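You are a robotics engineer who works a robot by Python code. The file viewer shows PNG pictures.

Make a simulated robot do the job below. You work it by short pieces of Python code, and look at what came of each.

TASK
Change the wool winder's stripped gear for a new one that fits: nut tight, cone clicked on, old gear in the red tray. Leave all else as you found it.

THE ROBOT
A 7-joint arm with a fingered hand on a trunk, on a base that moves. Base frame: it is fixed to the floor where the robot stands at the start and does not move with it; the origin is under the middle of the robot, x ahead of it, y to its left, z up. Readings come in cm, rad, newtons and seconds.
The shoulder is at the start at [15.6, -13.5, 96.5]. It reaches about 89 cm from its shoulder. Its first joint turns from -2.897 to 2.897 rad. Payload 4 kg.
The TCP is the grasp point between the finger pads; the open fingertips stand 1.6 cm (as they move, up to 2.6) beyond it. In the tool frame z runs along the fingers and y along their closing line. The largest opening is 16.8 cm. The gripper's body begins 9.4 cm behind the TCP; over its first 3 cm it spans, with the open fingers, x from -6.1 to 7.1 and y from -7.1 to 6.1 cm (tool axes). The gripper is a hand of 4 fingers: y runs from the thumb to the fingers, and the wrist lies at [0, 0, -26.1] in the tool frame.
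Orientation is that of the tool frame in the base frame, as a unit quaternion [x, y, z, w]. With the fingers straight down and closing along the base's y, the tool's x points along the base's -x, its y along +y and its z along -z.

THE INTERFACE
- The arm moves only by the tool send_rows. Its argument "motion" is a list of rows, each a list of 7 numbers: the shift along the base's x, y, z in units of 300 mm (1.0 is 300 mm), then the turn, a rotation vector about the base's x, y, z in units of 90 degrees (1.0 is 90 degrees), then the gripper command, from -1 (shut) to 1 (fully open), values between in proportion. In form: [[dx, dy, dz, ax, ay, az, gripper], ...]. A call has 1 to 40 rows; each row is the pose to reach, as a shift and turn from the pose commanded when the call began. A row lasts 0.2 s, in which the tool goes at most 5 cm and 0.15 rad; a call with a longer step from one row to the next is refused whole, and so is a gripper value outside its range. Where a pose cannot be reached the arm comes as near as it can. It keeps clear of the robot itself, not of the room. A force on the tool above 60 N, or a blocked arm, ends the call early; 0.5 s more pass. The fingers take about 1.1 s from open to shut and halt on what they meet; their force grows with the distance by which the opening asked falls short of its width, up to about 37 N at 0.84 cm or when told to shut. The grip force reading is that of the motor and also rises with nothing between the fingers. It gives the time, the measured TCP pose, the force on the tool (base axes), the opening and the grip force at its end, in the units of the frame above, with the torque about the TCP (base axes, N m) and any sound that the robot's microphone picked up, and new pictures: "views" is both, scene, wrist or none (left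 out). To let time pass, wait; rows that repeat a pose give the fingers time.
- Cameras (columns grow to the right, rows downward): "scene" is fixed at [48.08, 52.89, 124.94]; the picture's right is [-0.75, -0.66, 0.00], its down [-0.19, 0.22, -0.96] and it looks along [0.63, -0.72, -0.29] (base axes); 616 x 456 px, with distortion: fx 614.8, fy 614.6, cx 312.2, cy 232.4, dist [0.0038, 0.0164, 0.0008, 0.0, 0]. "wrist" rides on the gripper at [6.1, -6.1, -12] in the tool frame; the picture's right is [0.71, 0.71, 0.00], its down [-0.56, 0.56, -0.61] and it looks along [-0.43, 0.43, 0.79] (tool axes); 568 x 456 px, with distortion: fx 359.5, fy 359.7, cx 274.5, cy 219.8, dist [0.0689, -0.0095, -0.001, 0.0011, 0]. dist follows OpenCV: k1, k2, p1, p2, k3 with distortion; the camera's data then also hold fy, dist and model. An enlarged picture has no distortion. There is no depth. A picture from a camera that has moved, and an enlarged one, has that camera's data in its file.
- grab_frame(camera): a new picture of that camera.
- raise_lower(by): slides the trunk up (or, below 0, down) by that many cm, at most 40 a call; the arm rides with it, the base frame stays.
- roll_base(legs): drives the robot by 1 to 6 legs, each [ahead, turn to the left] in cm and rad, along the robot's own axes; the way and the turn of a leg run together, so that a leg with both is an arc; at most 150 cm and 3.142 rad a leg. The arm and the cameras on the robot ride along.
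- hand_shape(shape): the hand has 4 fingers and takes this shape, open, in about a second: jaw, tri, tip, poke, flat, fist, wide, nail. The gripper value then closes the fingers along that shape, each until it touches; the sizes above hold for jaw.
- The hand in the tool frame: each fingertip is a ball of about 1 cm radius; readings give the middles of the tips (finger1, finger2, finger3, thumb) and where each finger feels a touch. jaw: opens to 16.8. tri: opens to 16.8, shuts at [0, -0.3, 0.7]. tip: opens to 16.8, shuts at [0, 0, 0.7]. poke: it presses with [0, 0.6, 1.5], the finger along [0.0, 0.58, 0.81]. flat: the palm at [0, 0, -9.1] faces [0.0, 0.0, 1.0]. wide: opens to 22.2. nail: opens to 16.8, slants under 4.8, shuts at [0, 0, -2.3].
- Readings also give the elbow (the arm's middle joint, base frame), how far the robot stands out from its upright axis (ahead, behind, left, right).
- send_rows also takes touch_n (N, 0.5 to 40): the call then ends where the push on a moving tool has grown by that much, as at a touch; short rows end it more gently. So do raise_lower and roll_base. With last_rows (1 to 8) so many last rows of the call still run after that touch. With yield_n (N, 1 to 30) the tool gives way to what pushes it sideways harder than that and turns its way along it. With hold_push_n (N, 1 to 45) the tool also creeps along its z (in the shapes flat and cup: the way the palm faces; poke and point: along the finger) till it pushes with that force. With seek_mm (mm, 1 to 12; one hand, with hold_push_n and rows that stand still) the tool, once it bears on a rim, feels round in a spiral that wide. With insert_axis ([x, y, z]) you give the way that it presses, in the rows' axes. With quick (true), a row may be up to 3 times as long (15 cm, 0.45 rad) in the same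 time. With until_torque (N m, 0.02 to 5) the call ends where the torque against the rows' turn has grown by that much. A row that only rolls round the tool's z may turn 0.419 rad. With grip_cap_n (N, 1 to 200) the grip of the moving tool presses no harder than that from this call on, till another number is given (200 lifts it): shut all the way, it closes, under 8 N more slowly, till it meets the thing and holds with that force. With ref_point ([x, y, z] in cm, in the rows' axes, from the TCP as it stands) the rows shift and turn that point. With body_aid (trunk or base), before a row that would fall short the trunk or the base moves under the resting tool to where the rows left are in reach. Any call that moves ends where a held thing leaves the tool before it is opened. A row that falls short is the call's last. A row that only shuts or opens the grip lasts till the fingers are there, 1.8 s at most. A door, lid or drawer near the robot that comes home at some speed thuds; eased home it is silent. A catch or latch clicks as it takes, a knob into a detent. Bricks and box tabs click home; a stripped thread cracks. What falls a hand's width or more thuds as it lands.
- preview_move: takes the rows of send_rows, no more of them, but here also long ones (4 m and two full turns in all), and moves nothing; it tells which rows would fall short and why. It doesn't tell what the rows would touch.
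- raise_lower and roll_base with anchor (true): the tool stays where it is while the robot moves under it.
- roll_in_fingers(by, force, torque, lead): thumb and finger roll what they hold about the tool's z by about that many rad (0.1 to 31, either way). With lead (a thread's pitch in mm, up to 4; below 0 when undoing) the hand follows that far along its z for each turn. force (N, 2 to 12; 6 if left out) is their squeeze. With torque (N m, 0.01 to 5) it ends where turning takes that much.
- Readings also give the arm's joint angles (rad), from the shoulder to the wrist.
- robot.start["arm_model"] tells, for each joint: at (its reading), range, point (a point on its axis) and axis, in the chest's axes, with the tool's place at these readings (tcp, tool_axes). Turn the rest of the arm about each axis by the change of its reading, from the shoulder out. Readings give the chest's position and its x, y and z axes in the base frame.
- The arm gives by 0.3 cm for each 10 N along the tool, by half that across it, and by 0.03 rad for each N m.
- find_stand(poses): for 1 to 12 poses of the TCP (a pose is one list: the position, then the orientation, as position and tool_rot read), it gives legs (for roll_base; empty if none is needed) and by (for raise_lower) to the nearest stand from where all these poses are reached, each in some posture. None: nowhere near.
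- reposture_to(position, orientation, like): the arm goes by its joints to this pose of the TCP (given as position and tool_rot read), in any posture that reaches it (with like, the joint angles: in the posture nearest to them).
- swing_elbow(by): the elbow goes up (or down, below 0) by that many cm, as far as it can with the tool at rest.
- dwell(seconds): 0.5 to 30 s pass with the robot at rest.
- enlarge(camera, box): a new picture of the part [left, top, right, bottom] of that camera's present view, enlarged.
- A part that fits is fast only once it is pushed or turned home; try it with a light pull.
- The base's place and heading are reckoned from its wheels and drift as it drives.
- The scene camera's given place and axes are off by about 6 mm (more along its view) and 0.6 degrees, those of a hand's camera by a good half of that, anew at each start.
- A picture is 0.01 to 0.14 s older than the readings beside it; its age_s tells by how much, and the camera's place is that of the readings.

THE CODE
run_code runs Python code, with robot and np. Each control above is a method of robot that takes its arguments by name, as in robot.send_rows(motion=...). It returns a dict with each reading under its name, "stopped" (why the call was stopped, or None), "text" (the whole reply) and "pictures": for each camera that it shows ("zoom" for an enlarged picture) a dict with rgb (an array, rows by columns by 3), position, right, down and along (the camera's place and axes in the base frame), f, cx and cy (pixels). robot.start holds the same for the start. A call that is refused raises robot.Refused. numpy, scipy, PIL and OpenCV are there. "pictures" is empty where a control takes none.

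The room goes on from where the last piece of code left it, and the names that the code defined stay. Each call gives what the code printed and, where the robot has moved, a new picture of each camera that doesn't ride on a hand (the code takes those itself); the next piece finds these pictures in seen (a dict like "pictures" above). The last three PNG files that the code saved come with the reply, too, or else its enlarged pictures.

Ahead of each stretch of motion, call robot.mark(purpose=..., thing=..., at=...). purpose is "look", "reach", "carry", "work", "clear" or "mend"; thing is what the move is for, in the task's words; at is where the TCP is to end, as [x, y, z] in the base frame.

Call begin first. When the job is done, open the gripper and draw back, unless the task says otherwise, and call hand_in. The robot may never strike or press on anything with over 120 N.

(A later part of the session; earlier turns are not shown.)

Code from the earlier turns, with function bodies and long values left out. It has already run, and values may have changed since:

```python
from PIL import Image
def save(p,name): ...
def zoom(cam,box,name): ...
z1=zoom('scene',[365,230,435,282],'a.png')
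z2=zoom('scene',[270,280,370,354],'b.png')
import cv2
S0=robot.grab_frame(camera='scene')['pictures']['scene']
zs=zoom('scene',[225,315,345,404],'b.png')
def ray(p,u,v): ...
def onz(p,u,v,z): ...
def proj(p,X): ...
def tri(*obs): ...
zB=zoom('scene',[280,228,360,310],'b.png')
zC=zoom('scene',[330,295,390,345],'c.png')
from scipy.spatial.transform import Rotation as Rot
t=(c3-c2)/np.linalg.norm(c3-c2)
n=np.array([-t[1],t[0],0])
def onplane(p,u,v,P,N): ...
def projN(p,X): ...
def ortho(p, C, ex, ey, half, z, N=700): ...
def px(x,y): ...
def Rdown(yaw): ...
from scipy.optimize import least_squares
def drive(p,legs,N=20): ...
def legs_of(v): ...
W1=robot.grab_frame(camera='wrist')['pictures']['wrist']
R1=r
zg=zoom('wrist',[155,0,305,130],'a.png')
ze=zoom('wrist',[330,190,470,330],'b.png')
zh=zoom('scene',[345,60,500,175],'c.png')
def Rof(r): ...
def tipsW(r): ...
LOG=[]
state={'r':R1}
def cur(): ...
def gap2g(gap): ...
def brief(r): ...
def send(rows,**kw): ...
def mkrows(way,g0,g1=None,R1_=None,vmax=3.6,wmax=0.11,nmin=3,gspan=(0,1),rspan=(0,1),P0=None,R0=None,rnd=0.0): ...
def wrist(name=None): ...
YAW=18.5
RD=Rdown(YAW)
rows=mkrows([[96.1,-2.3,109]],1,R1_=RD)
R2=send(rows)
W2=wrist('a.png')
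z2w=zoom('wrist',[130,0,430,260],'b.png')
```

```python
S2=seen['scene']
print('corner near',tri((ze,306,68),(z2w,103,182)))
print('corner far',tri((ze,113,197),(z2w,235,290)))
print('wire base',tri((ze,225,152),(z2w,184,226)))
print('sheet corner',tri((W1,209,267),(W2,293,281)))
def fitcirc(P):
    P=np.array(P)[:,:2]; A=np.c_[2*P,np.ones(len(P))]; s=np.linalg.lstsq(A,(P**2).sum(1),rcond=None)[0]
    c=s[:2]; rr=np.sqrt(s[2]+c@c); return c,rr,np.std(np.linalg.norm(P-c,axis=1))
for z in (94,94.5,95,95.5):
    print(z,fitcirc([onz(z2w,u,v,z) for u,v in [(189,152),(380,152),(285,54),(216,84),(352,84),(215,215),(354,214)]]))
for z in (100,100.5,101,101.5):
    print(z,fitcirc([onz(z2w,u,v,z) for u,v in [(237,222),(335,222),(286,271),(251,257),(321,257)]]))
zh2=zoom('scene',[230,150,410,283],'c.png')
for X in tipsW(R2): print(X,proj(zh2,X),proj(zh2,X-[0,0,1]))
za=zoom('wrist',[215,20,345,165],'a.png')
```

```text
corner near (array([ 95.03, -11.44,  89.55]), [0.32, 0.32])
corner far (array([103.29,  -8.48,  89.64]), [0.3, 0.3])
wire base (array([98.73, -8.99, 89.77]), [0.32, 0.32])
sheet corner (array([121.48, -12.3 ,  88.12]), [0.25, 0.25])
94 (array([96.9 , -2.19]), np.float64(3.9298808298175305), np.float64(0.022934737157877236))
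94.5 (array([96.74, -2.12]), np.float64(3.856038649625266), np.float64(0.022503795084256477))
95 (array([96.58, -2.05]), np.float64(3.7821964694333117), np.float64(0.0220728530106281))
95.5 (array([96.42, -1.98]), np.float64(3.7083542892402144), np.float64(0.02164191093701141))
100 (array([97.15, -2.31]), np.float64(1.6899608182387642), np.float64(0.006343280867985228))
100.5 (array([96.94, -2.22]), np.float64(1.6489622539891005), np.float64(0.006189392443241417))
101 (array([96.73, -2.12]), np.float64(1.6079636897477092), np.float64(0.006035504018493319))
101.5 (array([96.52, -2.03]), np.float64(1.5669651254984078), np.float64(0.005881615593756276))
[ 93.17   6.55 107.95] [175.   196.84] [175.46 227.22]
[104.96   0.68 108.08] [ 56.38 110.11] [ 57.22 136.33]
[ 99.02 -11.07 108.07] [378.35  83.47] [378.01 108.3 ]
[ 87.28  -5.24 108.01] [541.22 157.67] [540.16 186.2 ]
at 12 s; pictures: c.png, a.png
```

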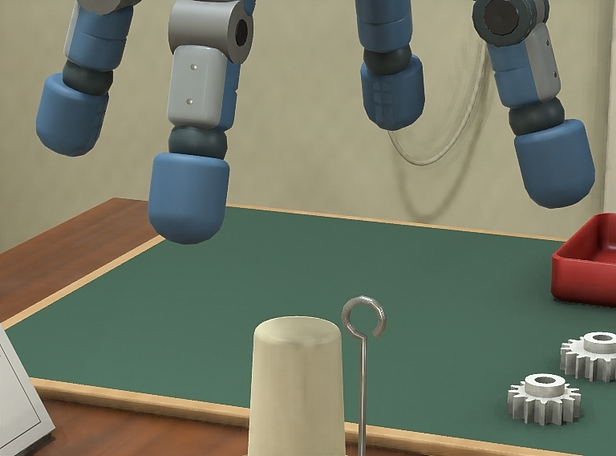

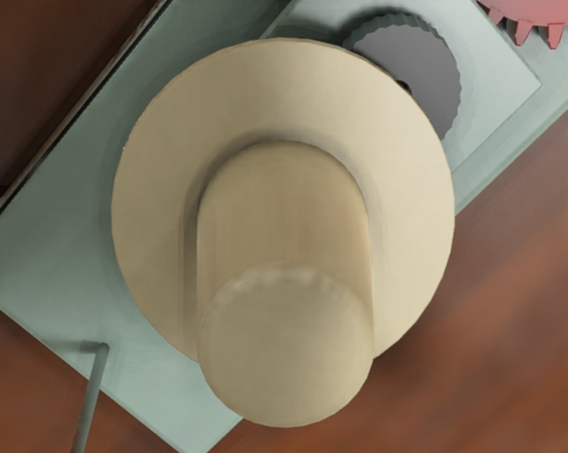

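```python
def isS(p): return np.linalg.norm(np.array(p['position'])-[48.08,52.89,124.94])<0.1
CAL={'s':np.zeros(6),'w':np.zeros(6)}
def corr(p,cal=None):
    cal=cal or CAL
    d=cal['s'] if isS(p) else cal['w']
    C=np.c_[p['right'],p['down'],p['along']]; C2=C@Rot.from_rotvec(d[3:]).as_matrix()
    q=dict(p); q['position']=np.array(p['position'])+C@d[:3]; q['right'],q['down'],q['along']=C2.T; return q
# name: [(picture,u,v,sigma px)]
OBS={
 'cn':[(zC,371,152,6),(ze,306,68,2),(z2w,104,182,1.5)],
 'cf':[(ze,113,197,2),(z2w,235,290,1.5)],
 'wb':[(ze,225,152,2.5),(z2w,184,226,1.5)],
 'big':[(zg,162.5,95,1.5),(z1,361,162,2)],
 'small':[(zg,391,365,1.5),(z1,215,271,2)],
 'mat':[(W1,375,71,1.2),(S0,433.3,290.5,1.0)],
 'sheet':[(W1,209,267,1),(W2,293,281,1)],
 'ring':[(z2w,156,334,2),(zB,399,82,2)],
 'conetop':[(zB,291,102,4),(z2w,286,225,3)],
 'nut':[(za,398,88,5),(z2,223,172,2)],
 'pl1':[(za,541,84,2),(z2,61,265,3)],
}
KNOWN=[(zh,X,uv,4) for X,uv in zip(tipsW(R1),[(532,347),(237,366),(72,323),(344,306)])]+[(zh2,X,uv,4) for X,uv in zip(tipsW(R2),[(188,213),(68,130),(393,104),(558,179)])]
def bundle(OBS,KNOWN,verbose=True,extra=None):
    names=list(OBS)
    X0=np.array([tri(*[(corr(p),u,v) for p,u,v,s in OBS[k]])[0] for k in names])
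    def res(x):
        cal={'s':x[:6],'w':x[6:12]}; X=x[13:].reshape(-1,3); o=[]
        for i,k in enumerate(names):
            for p,u,v,s in OBS[k]:
                q=corr(p,cal); dist=(X[i]-q['position'])@q['along']
                ss=np.hypot(s,0.04*q['f']/dist)
                o+=list((proj(q,X[i])-[u,v])/ss)
        for p,Xk,uv,s in KNOWN: o+=list((proj(corr(p,cal),Xk+[0,0,x[12]])-uv)/s)
        o+=list(x[:3]/1.0)+list(x[3:6]/0.015)+list(x[6:9]/0.25)+list(x[9:12]/0.005)+[x[12]/0.15]
        if extra: o+=list(extra(dict(zip(names,X)),cal))
        return np.array(o)
    s=least_squares(res,np.r_[CAL['s'],CAL['w'],0,X0.ravel()],x_scale='jac')
    CAL['s']=s.x[:6]; CAL['w']=s.x[6:12]
    cov=np.linalg.inv(s.jac.T@s.jac); sd=np.sqrt(np.diag(cov))
    PT=dict(zip(names,s.x[13:].reshape(-1,3)))
    if verbose:
        print('rms',np.sqrt(np.mean(s.fun**2)),'max',np.abs(s.fun).max(),np.abs(s.fun).argmax())
        print('scene',s.x[:3],np.degrees(s.x[3:6]),'wrist',s.x[6:9],np.degrees(s.x[9:12]),sd[6:9],np.degrees(sd[9:12]),s.x[12])
        for i,k in enumerate(names): print(k,PT[k],sd[13+3*i:16+3*i])
    return PT
PT=bundle(OBS,KNOWN)
```

```text
rms 0.43168258169018037 max 1.7463615633464897 50
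scene [0.02 0.81 0.22] [ 1.17 -0.38 -0.12] wrist [-0.28  0.07 -0.07] [-0.15 -0.22  0.16] [0.13 0.16 0.21] [0.24 0.19 0.21] -0.01872268616294842
cn [ 95.22 -11.69  89.85] [0.11 0.1  0.2 ]
cf [103.46  -8.81  89.89] [0.09 0.09 0.24]
wb [98.91 -9.28 90.02] [0.1  0.1  0.24]
big [106.2  -38.18  90.69] [0.09 0.13 0.23]
small [104.42 -30.34  90.67] [0.08 0.11 0.21]
mat [ 94.   -27.83  88.67] [0.14 0.16 0.24]
sheet [121.57 -12.74  88.45] [0.17 0.13 0.3 ]
ring [98.95 -9.33 99.76] [0.15 0.16 0.19]
conetop [ 96.44  -2.4  101.37] [0.15 0.14 0.2 ]
nut [95.19  0.96 94.47] [0.15 0.12 0.19]
pl1 [96.95  3.82 92.89] [0.14 0.1  0.2 ]
at 12 s; pictures: none, as the robot has not moved
```

```python
RC=Rdown(-10)
rows=mkrows([[96.45,-2.4,106],[96.45,-2.4,98.7]],1,gap2g(6.2),R1_=RC,vmax=1.5,rspan=(0,0.5),gspan=(0,0.9),rnd=1)
print(len(rows))
R3=send(rows)
W3=wrist('a.png')
zz=zoom('scene',[250,150,400,330],'b.png')
```

```text
12
{'stopped': None, 'time_s': 14.5, 'position': [96.52, -2.35, 98.75], 'tool_rot': [0.767, 0.642, 0.003, -0.005], 'wrist_force': [0.0, 0.0, 0.5], 'ft_torque': [0.0, 0.03, 0.01], 'finger_gap': 5.96, 'finger_force': 0.1}
   fingertips: [[3.81, 0.01, 0.61], [0.01, 3.83, 0.59], [-3.8, 0.06, 0.66], [-0.05, -3.92, 0.69]] | joint angles: [1.281, -2.012, 0.796, 0.766, 1.016, 1.587, 0.229] | joints allow a turn about the tool's z of: [3.142, -4.014]
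at 14 s; pictures: scene, a.png, b.png
```

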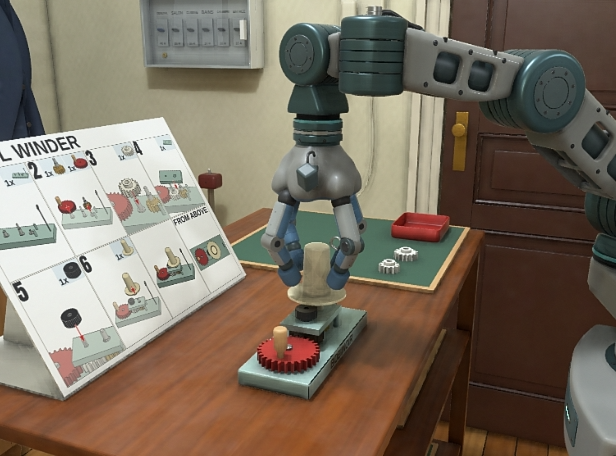

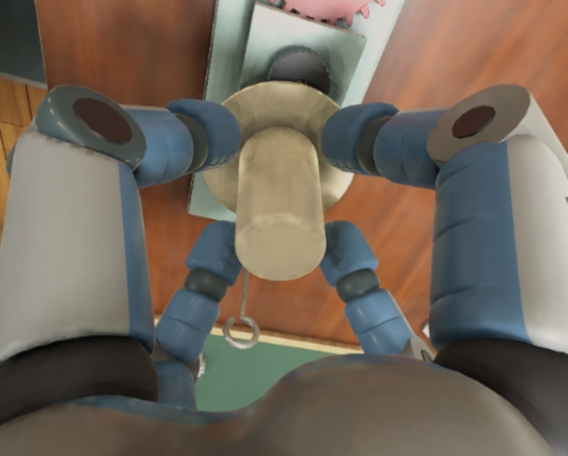

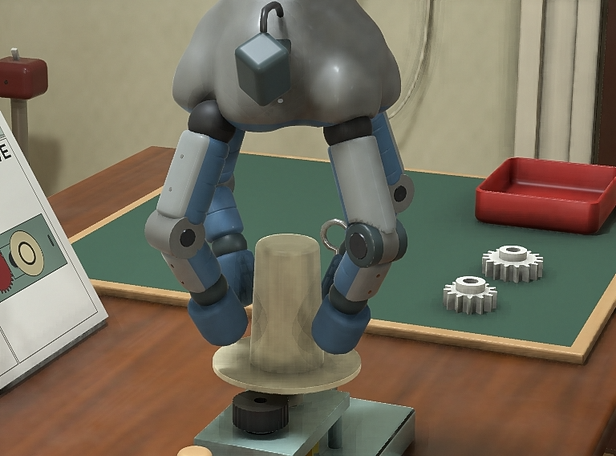

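```python
z3w=zoom('wrist',[170,0,400,360],'a.png')
z3b=zoom('wrist',[200,70,370,290],'b.png')
print({kk:vv for kk,vv in z3w.items() if kk!='rgb'})
def drawcirc(im,p,C,r,col=(255,0,0),N=72,sc=1):
    a=np.linspace(0,2*np.pi,N,endpoint=False); X=np.array(C)+r*np.c_[np.cos(a),np.sin(a),0*a]
    u,v=projN(corr(p),X)
    for x,y in zip(u,v): cv2.circle(im,(int(round((x+.5)*sc-.5)),int(round((y+.5)*sc-.5))),1,col,-1)
def big(p,sc=2): return cv2.resize(p['rgb'],None,fx=sc,fy=sc,interpolation=cv2.INTER_CUBIC)
im=big(z3b)
drawcirc(im,z3b,[96.44,-2.4,101.2],1.6,sc=2); drawcirc(im,z3b,[96.44,-2.4,95.1],3.78,sc=2); drawcirc(im,z3b,[96.44,-2.4,95.1],1.87,sc=2)
Image.fromarray(im).save('b.png')
```

```text
{'position': array([ 91.67,   4.6 , 110.69]), 'right': array([0.82, 0.57, 0.  ]), 'down': array([ 0.45, -0.65,  0.61]), 'along': array([ 0.35, -0.5 , -0.79]), 'f': 461.3, 'cx': 270.9, 'cy': 274.8, 'age_s': 0.129}
at 14 s; pictures: a.png, b.png
```

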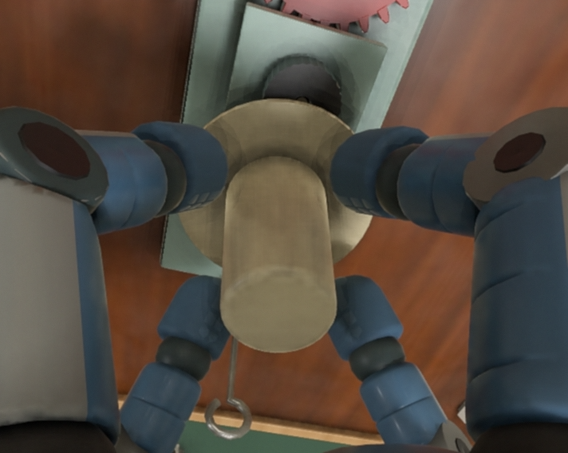

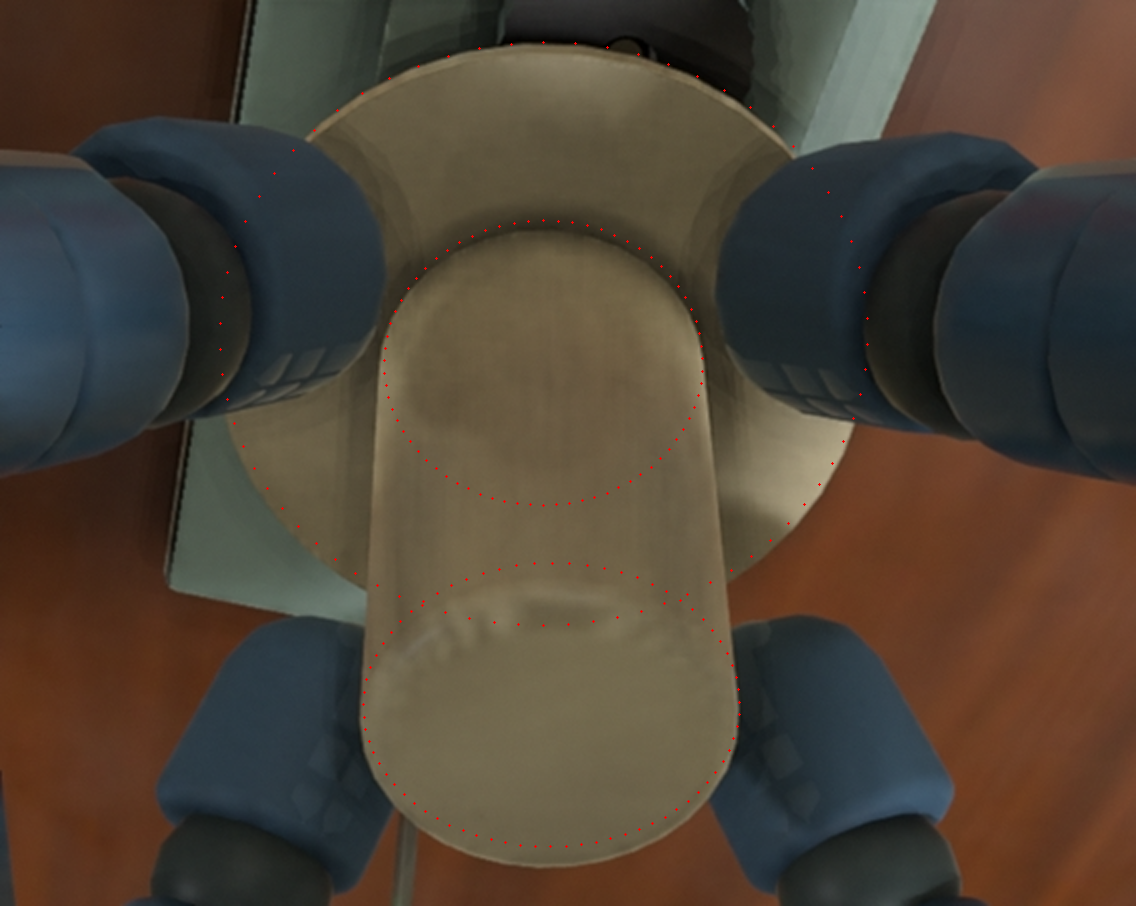

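```python
R4=send([[0,0,0,0,0,0,gap2g(4.2)],[0,0,0,0,0,0,-1],[0,0,0,0,0,0,-1]],grip_cap_n=30)
T=tipsW(R4); print(T,fitcirc(T))
W4=wrist('a.png')
zz4=zoom('scene',[250,220,400,400],'b.png')
```

```text
{'stopped': None, 'time_s': 16.6, 'position': [96.6, -2.36, 98.57], 'tool_rot': [0.767, 0.642, 0.002, -0.005], 'wrist_force': [-0.7, -1.3, -0.6], 'ft_torque': [-0.08, 0.07, 0.02], 'finger_gap': 4.11, 'finger_force': 29.6}
   mean force: [0.12, -0.05, -0.15] | fingertips: [[2.3, -0.03, 0.49], [-0.01, 2.34, 0.39], [-2.4, 0.03, 0.35], [-0.03, -2.36, 0.39]] | touch: [[1.69, 0.09, 0.38], [0.03, 1.67, 0.42], [-1.67, 0.04, 0.38], [-0.02, -1.81, 0.37]] | joint angles: [1.272, -2.005, 0.796, 0.768, 1.012, 1.587, 0.232] | joints allow a turn about the tool's z of: [3.142, -4.014]
[[96.97 -0.09 98.1 ]
 [98.9  -2.78 98.17]
 [96.21 -4.72 98.2 ]
 [94.27 -1.97 98.19]] (array([96.58, -2.4 ]), np.float64(2.350476765348436), np.float64(0.00029607188350955357))
at 17 s; pictures: scene, a.png, b.png
```

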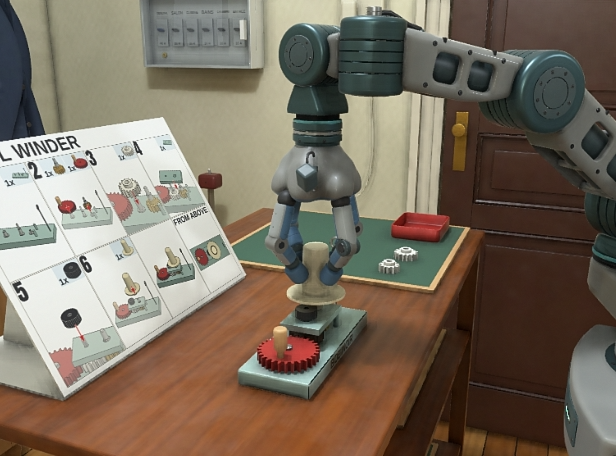

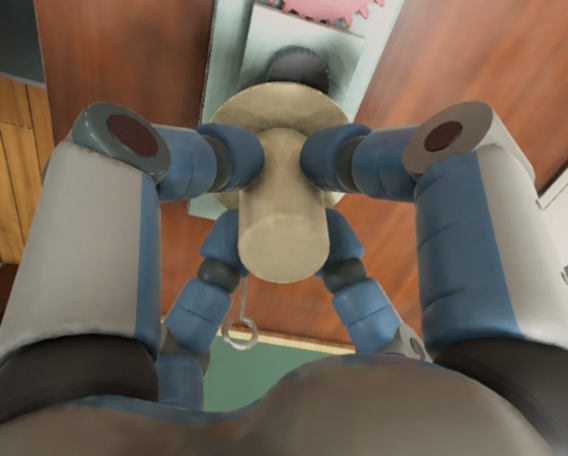

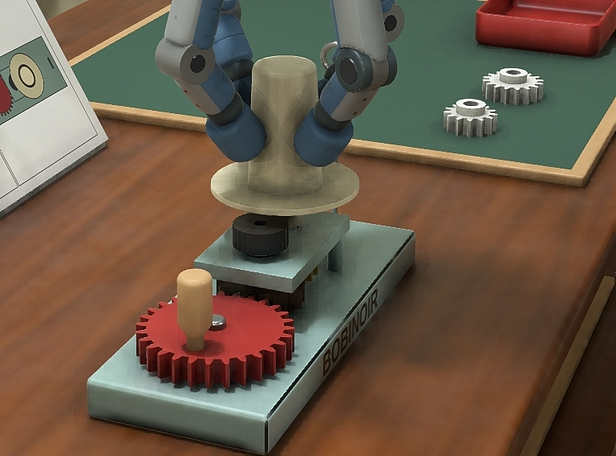

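```python
robot.mark(purpose='work',thing='cone',at=[96.6,-2.4,99.8])
R5=send([[0,0,d/30,0,0,0,-1] for d in (0.2,0.45,0.7,0.95,1.2)],touch_n=30)
zz5=zoom('scene',[250,220,400,400],'b.png')
```

```text
{'stopped': None, 'time_s': 18.1, 'position': [96.74, -2.39, 100.03], 'tool_rot': [0.767, 0.641, 0.003, -0.005], 'wrist_force': [0.0, 0.0, -0.6], 'ft_torque': [0.02, 0.0, -0.04], 'finger_gap': 4.11, 'finger_force': 30.3}
   fingertips: [[2.3, -0.03, 0.49], [-0.01, 2.34, 0.39], [-2.4, 0.03, 0.35], [-0.03, -2.36, 0.39]] | touch: [[1.66, 0.0, 0.41], [0.04, 1.63, 0.39], [-1.71, -0.05, 0.45], [-0.06, -1.73, 0.41]] | joint angles: [1.216, -1.955, 0.733, 0.829, 0.997, 1.587, 0.253] | joints allow a turn about the tool's z of: [3.142, -4.014] | heard: pop
at 18 s; pictures: scene, b.png
```

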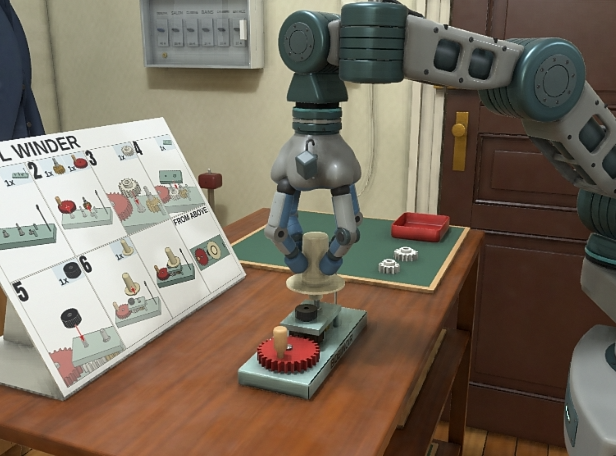

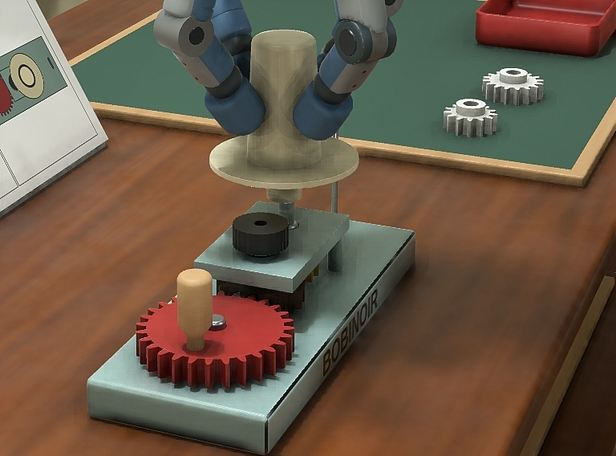

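```python
robot.mark(purpose='carry',thing='cone',at=[96.6,-2.4,103.0])
R6=send([[-0.1/30,0,d/30,0,0,0,-1] for d in (0.5,1.3,2.2,3.0)])
zz6=zoom('scene',[270,250,370,345],'b.png')
W6=wrist('a.png')
print({kk:vv for kk,vv in zz6.items() if kk!='rgb'})
```

```text
{'stopped': None, 'time_s': 19.4, 'position': [96.52, -2.34, 102.92], 'tool_rot': [0.767, 0.642, 0.003, -0.005], 'wrist_force': [1.0, -0.2, 0.2], 'ft_torque': [-0.01, 0.0, 0.0], 'finger_gap': 4.11, 'finger_force': 30.1}
   fingertips: [[2.3, -0.03, 0.49], [-0.01, 2.34, 0.39], [-2.4, 0.03, 0.35], [-0.03, -2.36, 0.39]] | touch: [[1.76, -0.06, 0.39], [-0.03, 1.7, 0.4], [-1.67, 0.01, 0.41], [-0.03, -1.79, 0.4]] | joint angles: [1.052, -1.808, 0.571, 0.99, 0.953, 1.587, 0.314] | joints allow a turn about the tool's z of: [3.142, -4.014]
{'position': array([ 48.08,  52.89, 124.94]), 'right': array([-0.75, -0.66,  0.  ]), 'down': array([-0.19,  0.22, -0.96]), 'along': array([ 0.63, -0.72, -0.29]), 'f': 2949.2, 'cx': 270.5, 'cy': -84.6, 'age_s': 0.117}
at 19 s; pictures: scene, b.png, a.png
```

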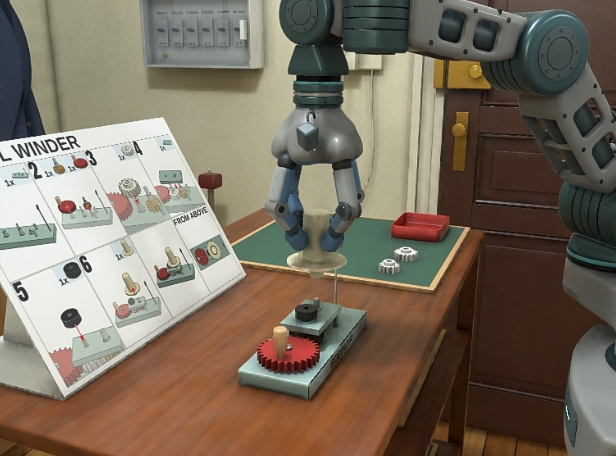

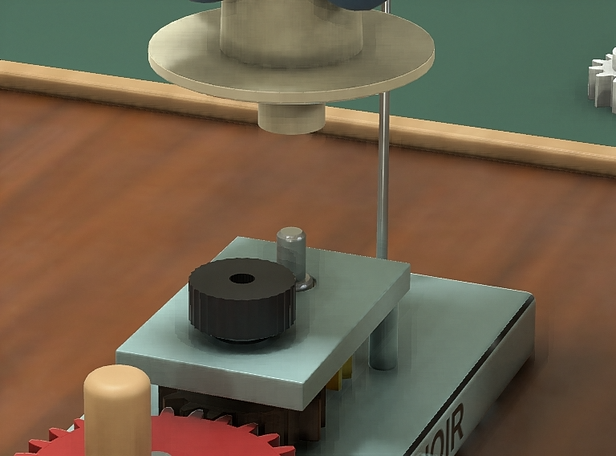

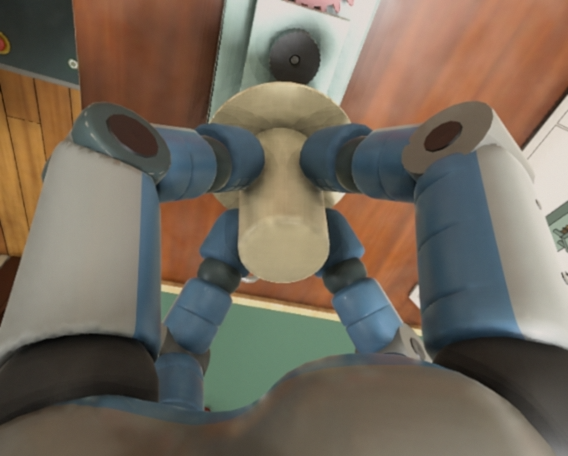

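```python
C=np.array([96.58,-2.4,0.])
def TN(a,b,z): return C+a*t+b*n+np.array([0,0,z])
Pc=TN(-8,12,0); print(Pc)
robot.mark(purpose='carry',thing='cone',at=[Pc[0],Pc[1],93.4])
rows=mkrows([TN(-8,12,103),TN(-8,12,94.6)],-1,vmax=3.0,rnd=4,R1_=RC)
print(robot.preview_move(motion=[[float(x) for x in w] for w in rows])['text'])
R7=send(rows)
zz7=zoom('scene',[130,220,330,400],'b.png')
W7=wrist('a.png')
```

```text
[105.42   9.     0.  ]
every row is in reach
fingertips at the last pose, as now bent (base frame): [[105.8, 11.2, 94.2], [107.7, 8.6, 94.2], [105.0, 6.6, 94.2], [103.1, 9.4, 94.2]]
{'stopped': None, 'time_s': 21.9, 'position': [105.35, 9.04, 94.64], 'tool_rot': [0.764, 0.645, 0.0, 0.001], 'wrist_force': [0.8, -0.3, -0.7], 'ft_torque': [-0.02, 0.02, 0.05], 'finger_gap': 4.12, 'finger_force': 30.2}
   fingertips: [[2.3, -0.03, 0.49], [-0.01, 2.34, 0.39], [-2.4, 0.03, 0.35], [-0.03, -2.36, 0.39]] | touch: [[1.7, 0.04, 0.4], [-0.02, 1.73, 0.4], [-1.71, -0.03, 0.45], [0.01, -1.81, 0.4]] | joint angles: [0.611, -1.306, 0.967, 0.604, 0.778, 1.58, 0.419] | joints allow a turn about the tool's z of: [3.142, -5.236]
at 22 s; pictures: scene, b.png, a.png
```

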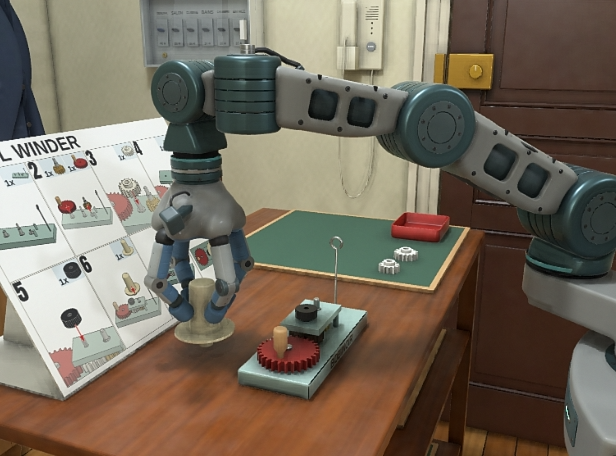

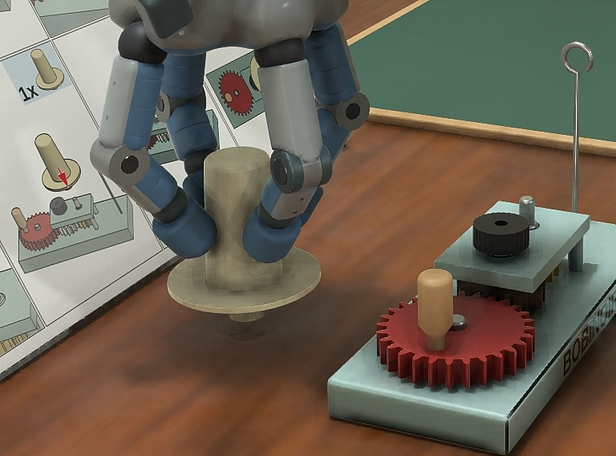

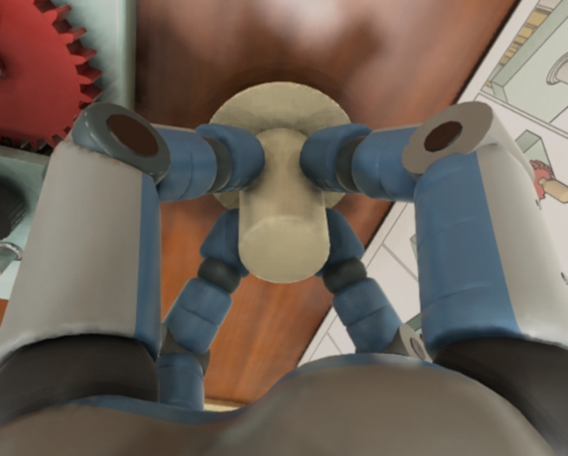

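```python
R8=send([[0,0,-d/30,0,0,0,-1] for d in np.arange(0.2,2.01,0.15)],touch_n=2.5)
zz8=zoom('scene',[150,260,270,370],'b.png')
```

```text
{'stopped': "stopped in row 10: the force on the tool changed by as much as was asked; the commanded pose now lies on the row's line, as far along as the tool got", 'time_s': 24.4, 'position': [105.39, 8.92, 93.55], 'tool_rot': [0.765, 0.644, 0.0, 0.001], 'wrist_force': [0.9, 0.5, -1.3], 'ft_torque': [0.04, 0.04, 0.0], 'finger_gap': 4.1, 'finger_force': 29.9}
   fingertips: [[2.3, -0.03, 0.49], [-0.01, 2.29, 0.29], [-2.4, 0.03, 0.35], [-0.03, -2.36, 0.39]] | touch: [[1.72, -0.01, 0.41], [-0.02, 1.73, 0.44], [-1.69, -0.1, 0.43], [0.02, -1.79, 0.4]] | joint angles: [0.644, -1.342, 1.014, 0.557, 0.791, 1.581, 0.41] | joints allow a turn about the tool's z of: [3.142, -5.236] | stopped in row 10: the force on the tool changed by as much as was asked; the commanded pose now lies on the row's line, as far along as the tool got
at 24 s; pictures: scene, b.png
```

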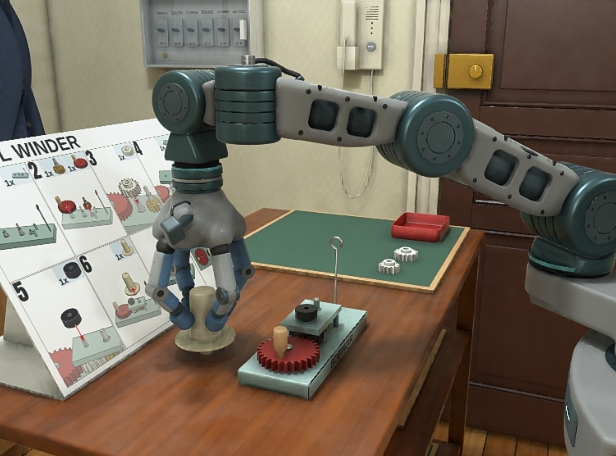

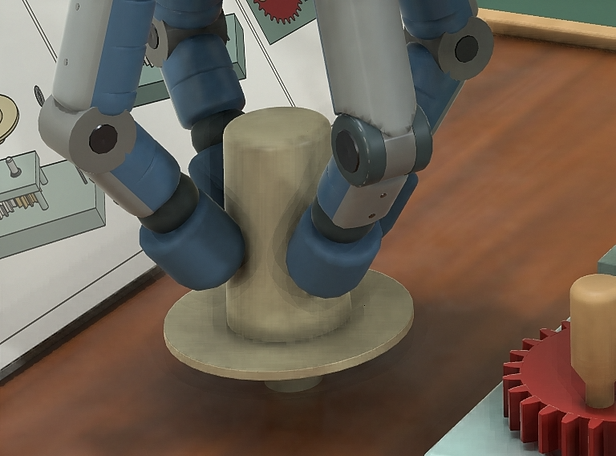

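```python
robot.mark(purpose='clear',thing='cone',at=[105.4,8.9,101.5])
R9=send([[0,0,0,0,0,0,gap2g(g)] for g in (4.2,6.5)])
zz9=zoom('scene',[150,260,270,370],'b.png')
W9=wrist('a.png')
```

```text
{'stopped': None, 'time_s': 25.6, 'position': [105.44, 8.88, 93.51], 'tool_rot': [0.765, 0.644, 0.0, 0.001], 'wrist_force': [-0.4, -0.5, 0.6], 'ft_torque': [-0.02, 0.02, 0.0], 'finger_gap': 6.52, 'finger_force': 0.0}
   mean force: [-0.02, 0.06, 0.32] | fingertips: [[4.14, 0.06, 0.54], [-0.07, 4.16, 0.53], [-4.14, -0.03, 0.61], [-0.03, -4.07, 0.69]] | joint angles: [0.646, -1.342, 1.016, 0.555, 0.789, 1.581, 0.41] | joints allow a turn about the tool's z of: [3.142, -5.236]
at 26 s; pictures: scene, b.png, a.png
```

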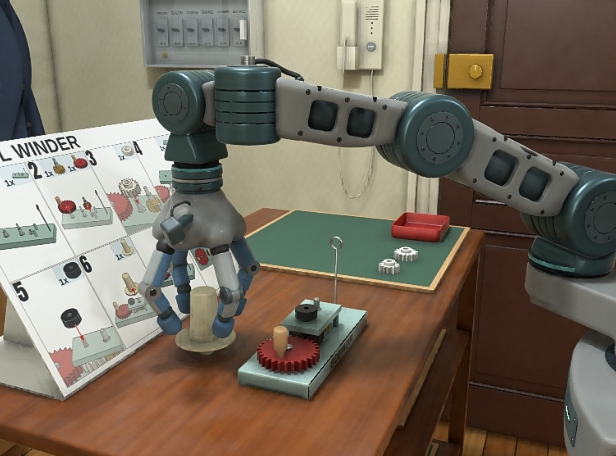

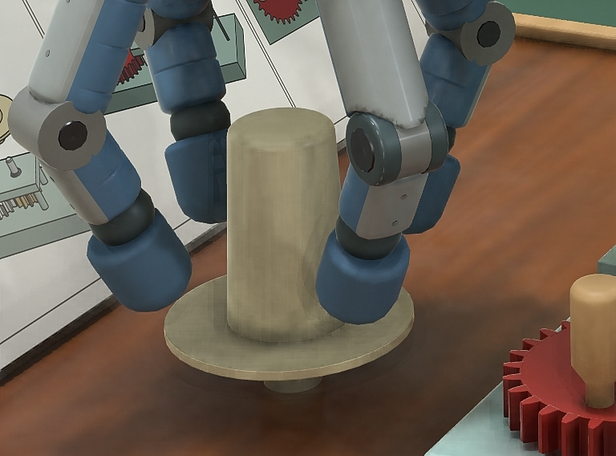

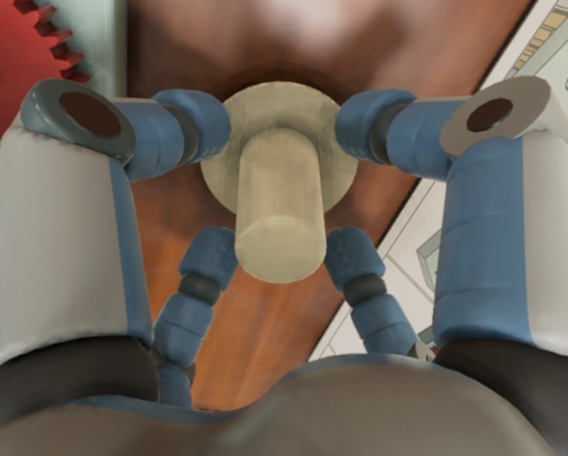

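```python
CONE_SET=dict(pos=np.array(R9['position']),R=Rof(R9))
RN=Rdown(-4)
robot.mark(purpose='reach',thing='nut',at=[95.3,1.0,94.6])
p,_=cur()
rows=mkrows([[p[0],p[1],103],[95.3,1.0,103]],gap2g(6.5),1.0,R1_=RN,vmax=3.0,rnd=4,rspan=(0.4,1),gspan=(0.35,1))
R10=send(rows)
r=robot.hand_shape(shape='tip'); state['r']=r; brief(r); R10=r
W10=wrist('a.png')
zs10=zoom('scene',[200,120,440,400],'b.png')
```

```text
{'stopped': None, 'time_s': 28.1, 'position': [95.51, 1.11, 102.95], 'tool_rot': [0.732, 0.682, 0.002, 0.002], 'wrist_force': [-0.1, 1.0, -0.4], 'ft_torque': [-0.01, 0.01, 0.03], 'finger_gap': 16.73, 'finger_force': 0.0}
   fingertips: [[9.36, -0.02, 0.67], [-0.06, 9.4, 0.78], [-9.37, 0.02, 0.63], [0.03, -9.31, 0.7]] | joint angles: [0.916, -1.738, 0.559, 1.016, 0.887, 1.574, 0.34] | joints allow a turn about the tool's z of: [3.142, -5.236]
{'stopped': None, 'time_s': 29.0, 'position': [95.51, 1.11, 102.96], 'tool_rot': [0.732, 0.682, 0.002, 0.002], 'wrist_force': [-0.1, 0.6, 0.1], 'ft_torque': [0.0, -0.01, 0.02], 'finger_gap': 16.79, 'finger_force': 0.1}
   fingertips: [[12.11, -0.03, -1.0], [-0.06, 9.4, 0.78], [-12.16, 0.03, -1.14], [0.03, -9.48, 0.71]] | joint angles: [0.915, -1.737, 0.559, 1.016, 0.885, 1.574, 0.342]
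at 29 s; pictures: scene, a.png, b.png
```

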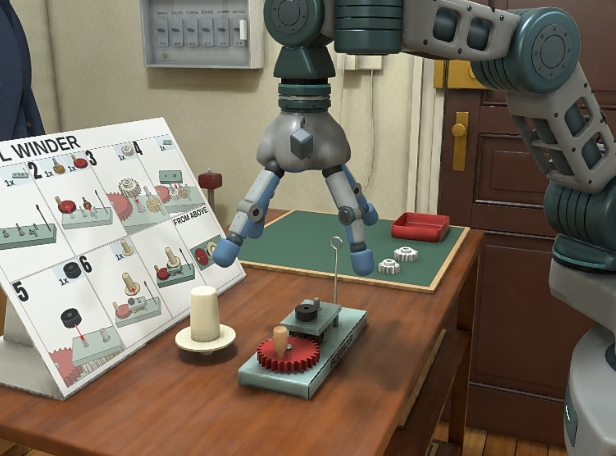

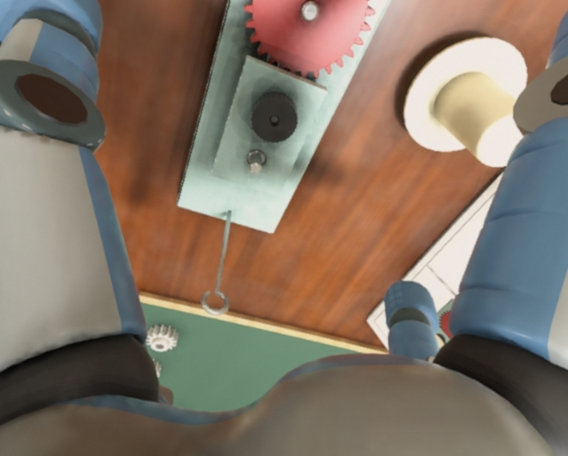

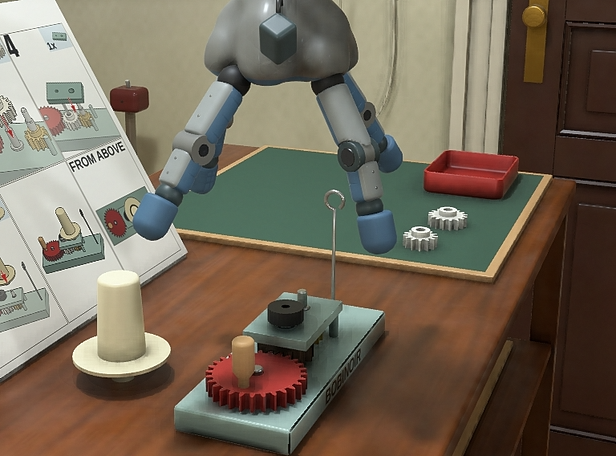

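```python
zw10=zoom('wrist',[200,40,350,190],'a.png')
zs10b=zoom('scene',[272,290,352,349],'b.png')
zw10b=zoom('wrist',[130,150,330,360],'c.png')
for p in (zw10,zs10b,zw10b): print({kk:vv for kk,vv in p.items() if kk!='rgb'})
Image.fromarray(big(zw10)).save('a.png');Image.fromarray(big(zs10b)).save('b.png');Image.fromarray(big(zw10b)).save('c.png')
```

```text
{'position': array([ 89.78,   7.68, 114.83]), 'right': array([0.76, 0.66, 0.  ]), 'down': array([ 0.51, -0.6 ,  0.62]), 'along': array([ 0.41, -0.46, -0.79]), 'f': 1108.5, 'cx': 282.6, 'cy': 544.5, 'age_s': 0.101}
{'position': array([ 48.08,  52.89, 124.94]), 'right': array([-0.75, -0.66,  0.  ]), 'down': array([-0.19,  0.22, -0.96]), 'along': array([ 0.63, -0.72, -0.29]), 'f': 4730.4, 'cx': 309.5, 'cy': -442.5, 'age_s': 0.112}
{'position': array([ 89.78,   7.68, 114.83]), 'right': array([0.76, 0.66, 0.  ]), 'down': array([ 0.51, -0.6 ,  0.62]), 'along': array([ 0.41, -0.46, -0.79]), 'f': 782.0, 'cx': 379.4, 'cy': 151.2, 'age_s': 0.101}
at 29 s; pictures: a.png, b.png, c.png
```

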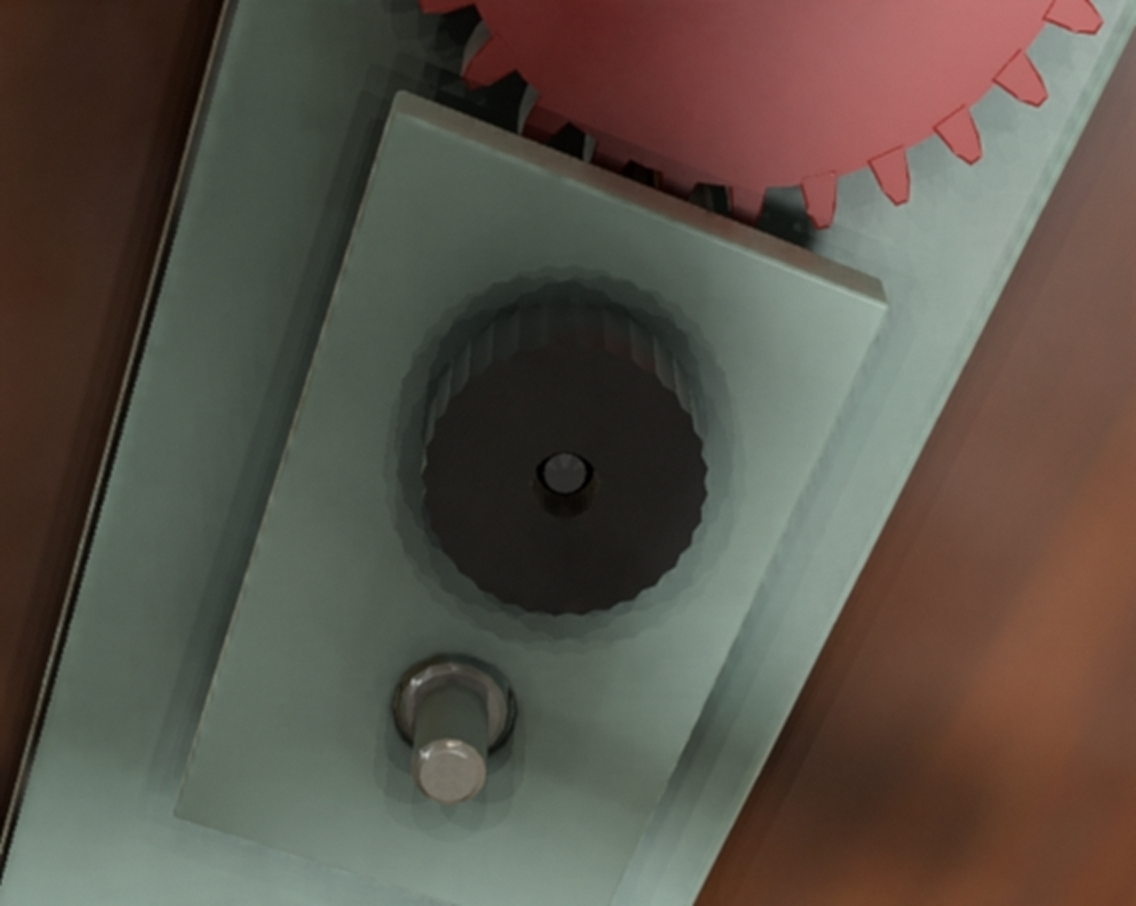

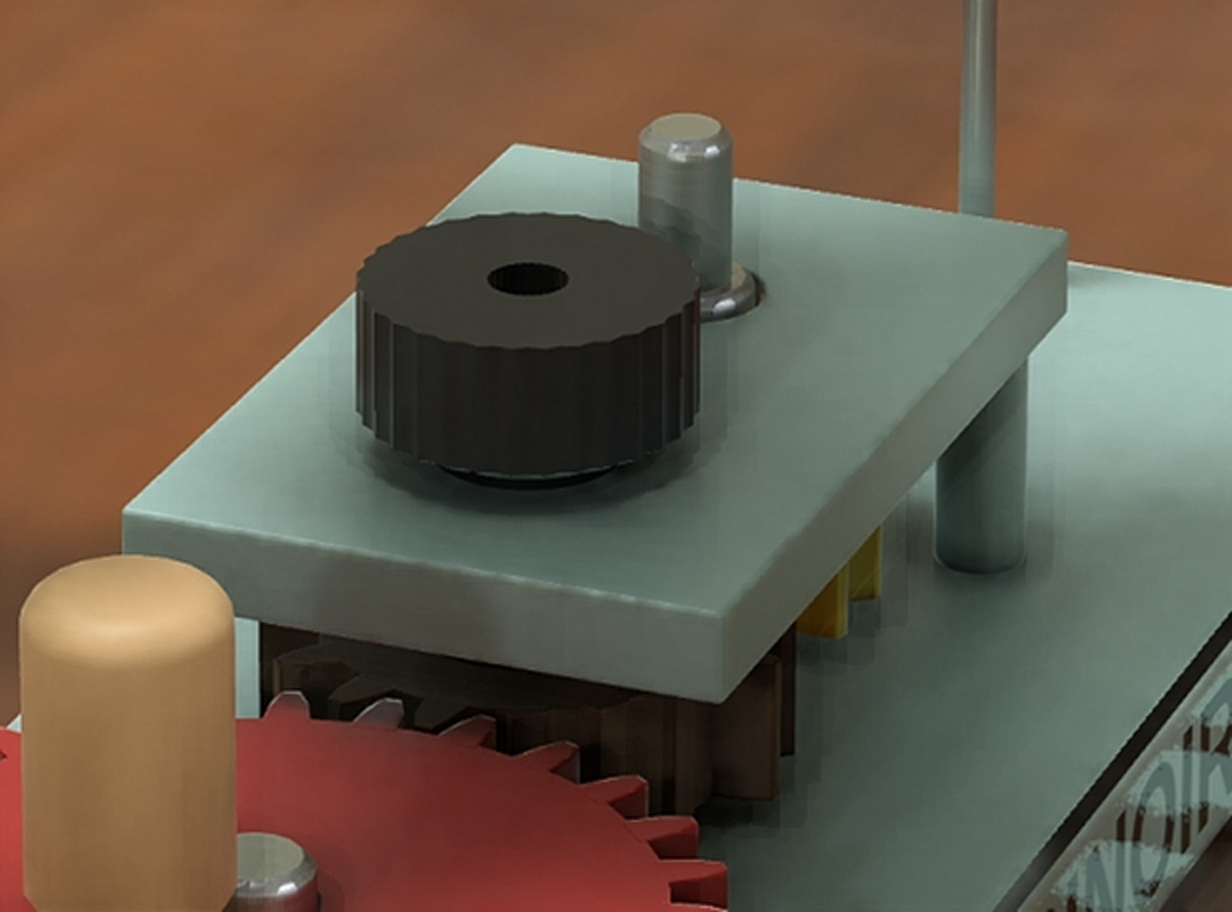

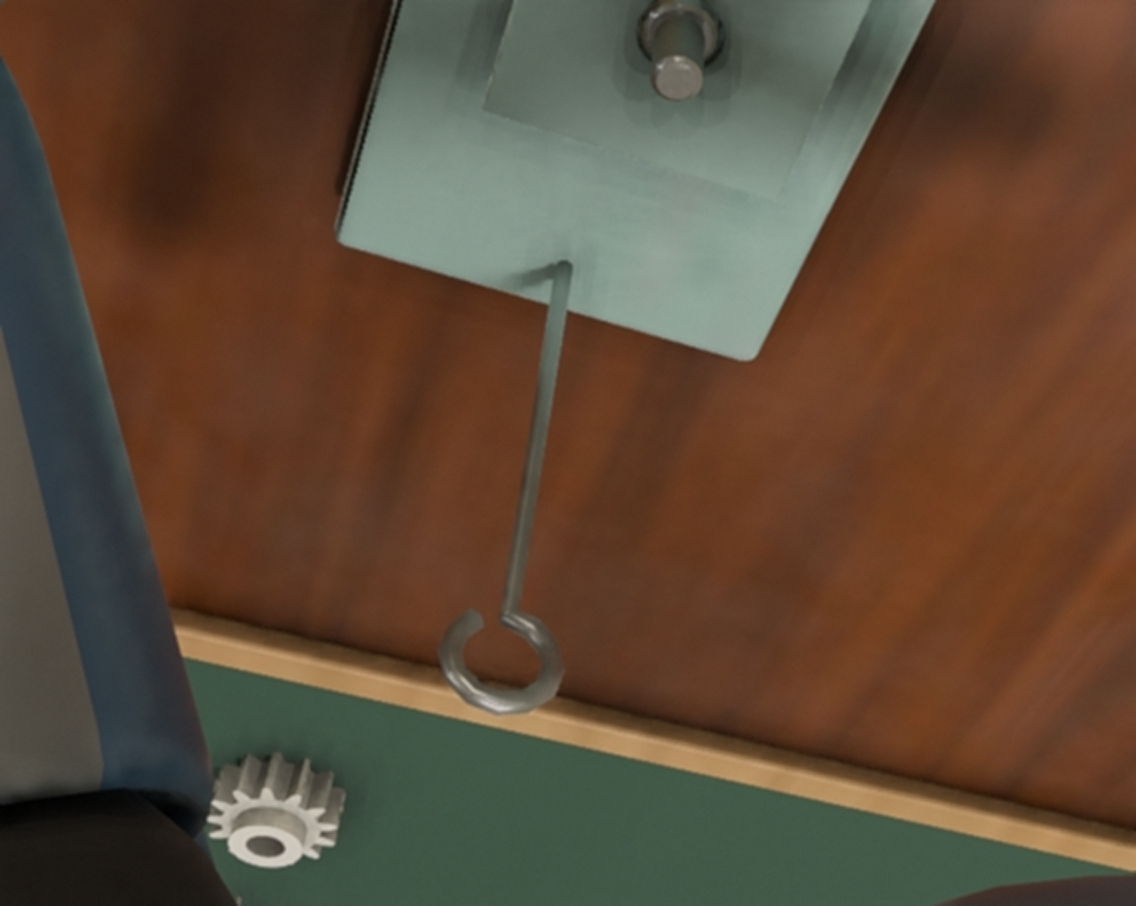

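```python
def h(p,u,v,s=1.5): return (p,u/2-0.25,v/2-0.25,s)
OBS['nut']+= [h(zw10,565,482),h(zs10b,528,279)]
OBS['pl1']+= [h(zw10,888,305),h(zs10b,122,510)]
OBS['pl2']=[h(zw10,394,110),h(zs10b,722,615)]
OBS['pl3']=[h(zw10,174,815),h(zs10b,1068,231)]
OBS['pl4']=[h(zw10b,779,200,2),h(zs10b,513,143)]
OBS['spin']=[h(zw10,450,774),h(zs10b,686,127)]
OBS['cn']+=[h(zw10b,336,240)]
OBS['cf']+=[h(zw10b,753,362)]
OBS['wb']+=[h(zw10b,562,268)]
OBS['ring']+=[h(zw10b,502,662)]
OBS['small']+=[h(zw10b,265,846)]
OBS['axle']=[(W10,310.5,12,0.7),(zs,328,157,3)]
def extra(P,cal):
    o=[(P['spin'][0]-96.58)/0.1,(P['spin'][1]+2.4)/0.1]
    zs_=[P[k][2] for k in('pl1','pl2','pl3','pl4')]; o+=[(z-np.mean(zs_))/0.03 for z in zs_]
    zs_=[P[k][2] for k in('cn','cf','wb')]; o+=[(z-np.mean(zs_))/0.05 for z in zs_]
    return o
PT=bundle(OBS,KNOWN,extra=extra)
for k,X in PT.items(): print(k,'t %.2f n %.2f z %.2f'%((X-C)@t,(X-C)@n,X[2]))
print('plate bottom',onplane(corr(zs10b),722/2,704/2,PT['pl2'],t))
```

```text
rms 0.4619928151928082 max 1.8705218953237193 88
scene [ 0.    0.69 -0.04] [ 1.07 -0.41 -0.07] wrist [-0.23  0.09 -0.08] [-0.16 -0.23  0.08] [0.1  0.13 0.15] [0.18 0.16 0.18] -0.02641817031775114
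cn [ 95.19 -11.67  89.9 ] [0.07 0.08 0.18]
cf [103.46  -8.76  89.91] [0.06 0.07 0.18]
wb [98.93 -9.29 89.95] [0.07 0.08 0.18]
big [106.21 -38.14  90.6 ] [0.08 0.1  0.2 ]
small [104.4  -30.28  90.58] [0.06 0.08 0.18]
mat [ 93.97 -27.78  88.6 ] [0.12 0.14 0.23]
sheet [121.55 -12.69  88.49] [0.17 0.12 0.27]
ring [99.02 -9.35 99.72] [0.1  0.13 0.17]
conetop [ 96.48  -2.38 101.35] [0.13 0.12 0.19]
nut [95.29  0.93 94.39] [0.08 0.08 0.17]
pl1 [96.97  3.89 92.87] [0.08 0.07 0.17]
pl2 [92.12  2.17 92.87] [0.08 0.08 0.18]
pl3 [94.94 -5.56 92.87] [0.08 0.09 0.17]
pl4 [99.78 -3.81 92.87] [0.1  0.1  0.18]
spin [96.52 -2.38 94.35] [0.07 0.07 0.17]
axle [93.46  6.07 91.8 ] [0.1  0.08 0.2 ]
cn t 8.35 n -4.26 z 89.90
cf t 8.22 n 4.50 z 89.91
wb t 7.27 n 0.04 z 89.95
big t 36.95 n -2.23 z 90.60
small t 28.92 n -1.45 z 90.58
mat t 23.24 n -10.54 z 88.60
sheet t 17.70 n 20.41 z 88.49
ring t 7.37 n 0.11 z 99.72
conetop t -0.05 n -0.09 z 101.35
nut t -3.57 n -0.17 z 94.39
pl1 t -5.84 n 2.37 z 92.87
pl2 t -5.75 n -2.77 z 92.87
pl3 t 2.47 n -2.56 z 92.87
pl4 t 2.35 n 2.59 z 92.87
spin t -0.04 n -0.05 z 94.35
axle t -9.03 n -0.26 z 91.80
plate bottom [92.13  2.17 92.1 ]
at 29 s; pictures: none, as the robot has not moved
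```

```python
NUT=np.array([95.31,0.92,94.39])
RN=Rdown(-10)
rows=mkrows([[NUT[0],NUT[1],96.8]],1.0,gap2g(4.8),R1_=RN,vmax=1.4)
R11=send(rows)
W11=wrist('a.png')
zs11=zoom('scene',[250,250,370,345],'b.png')
zw11=zoom('wrist',[200,80,360,260],'c.png')
im=big(zw11); drawcirc(im,zw11,NUT,1.385,sc=2); drawcirc(im,zw11,NUT,0.32,sc=2,N=24); Image.fromarray(im).save('c.png')
```

```text
{'stopped': None, 'time_s': 30.7, 'position': [95.03, 0.95, 96.72], 'tool_rot': [0.766, 0.643, 0.001, -0.004], 'wrist_force': [0.0, 0.3, -0.3], 'ft_torque': [0.01, 0.0, 0.0], 'finger_gap': 6.18, 'finger_force': 0.0}
   fingertips: [[12.39, -0.06, -1.22], [-0.02, 4.26, 0.7], [-12.52, 0.04, -1.25], [0.04, -3.9, 0.69]] | joint angles: [1.229, -2.03, 0.88, 0.686, 1.014, 1.588, 0.297] | joints allow a turn about the tool's z of: [2.967, -5.411]
at 31 s; pictures: scene, a.png, b.png, c.png
```

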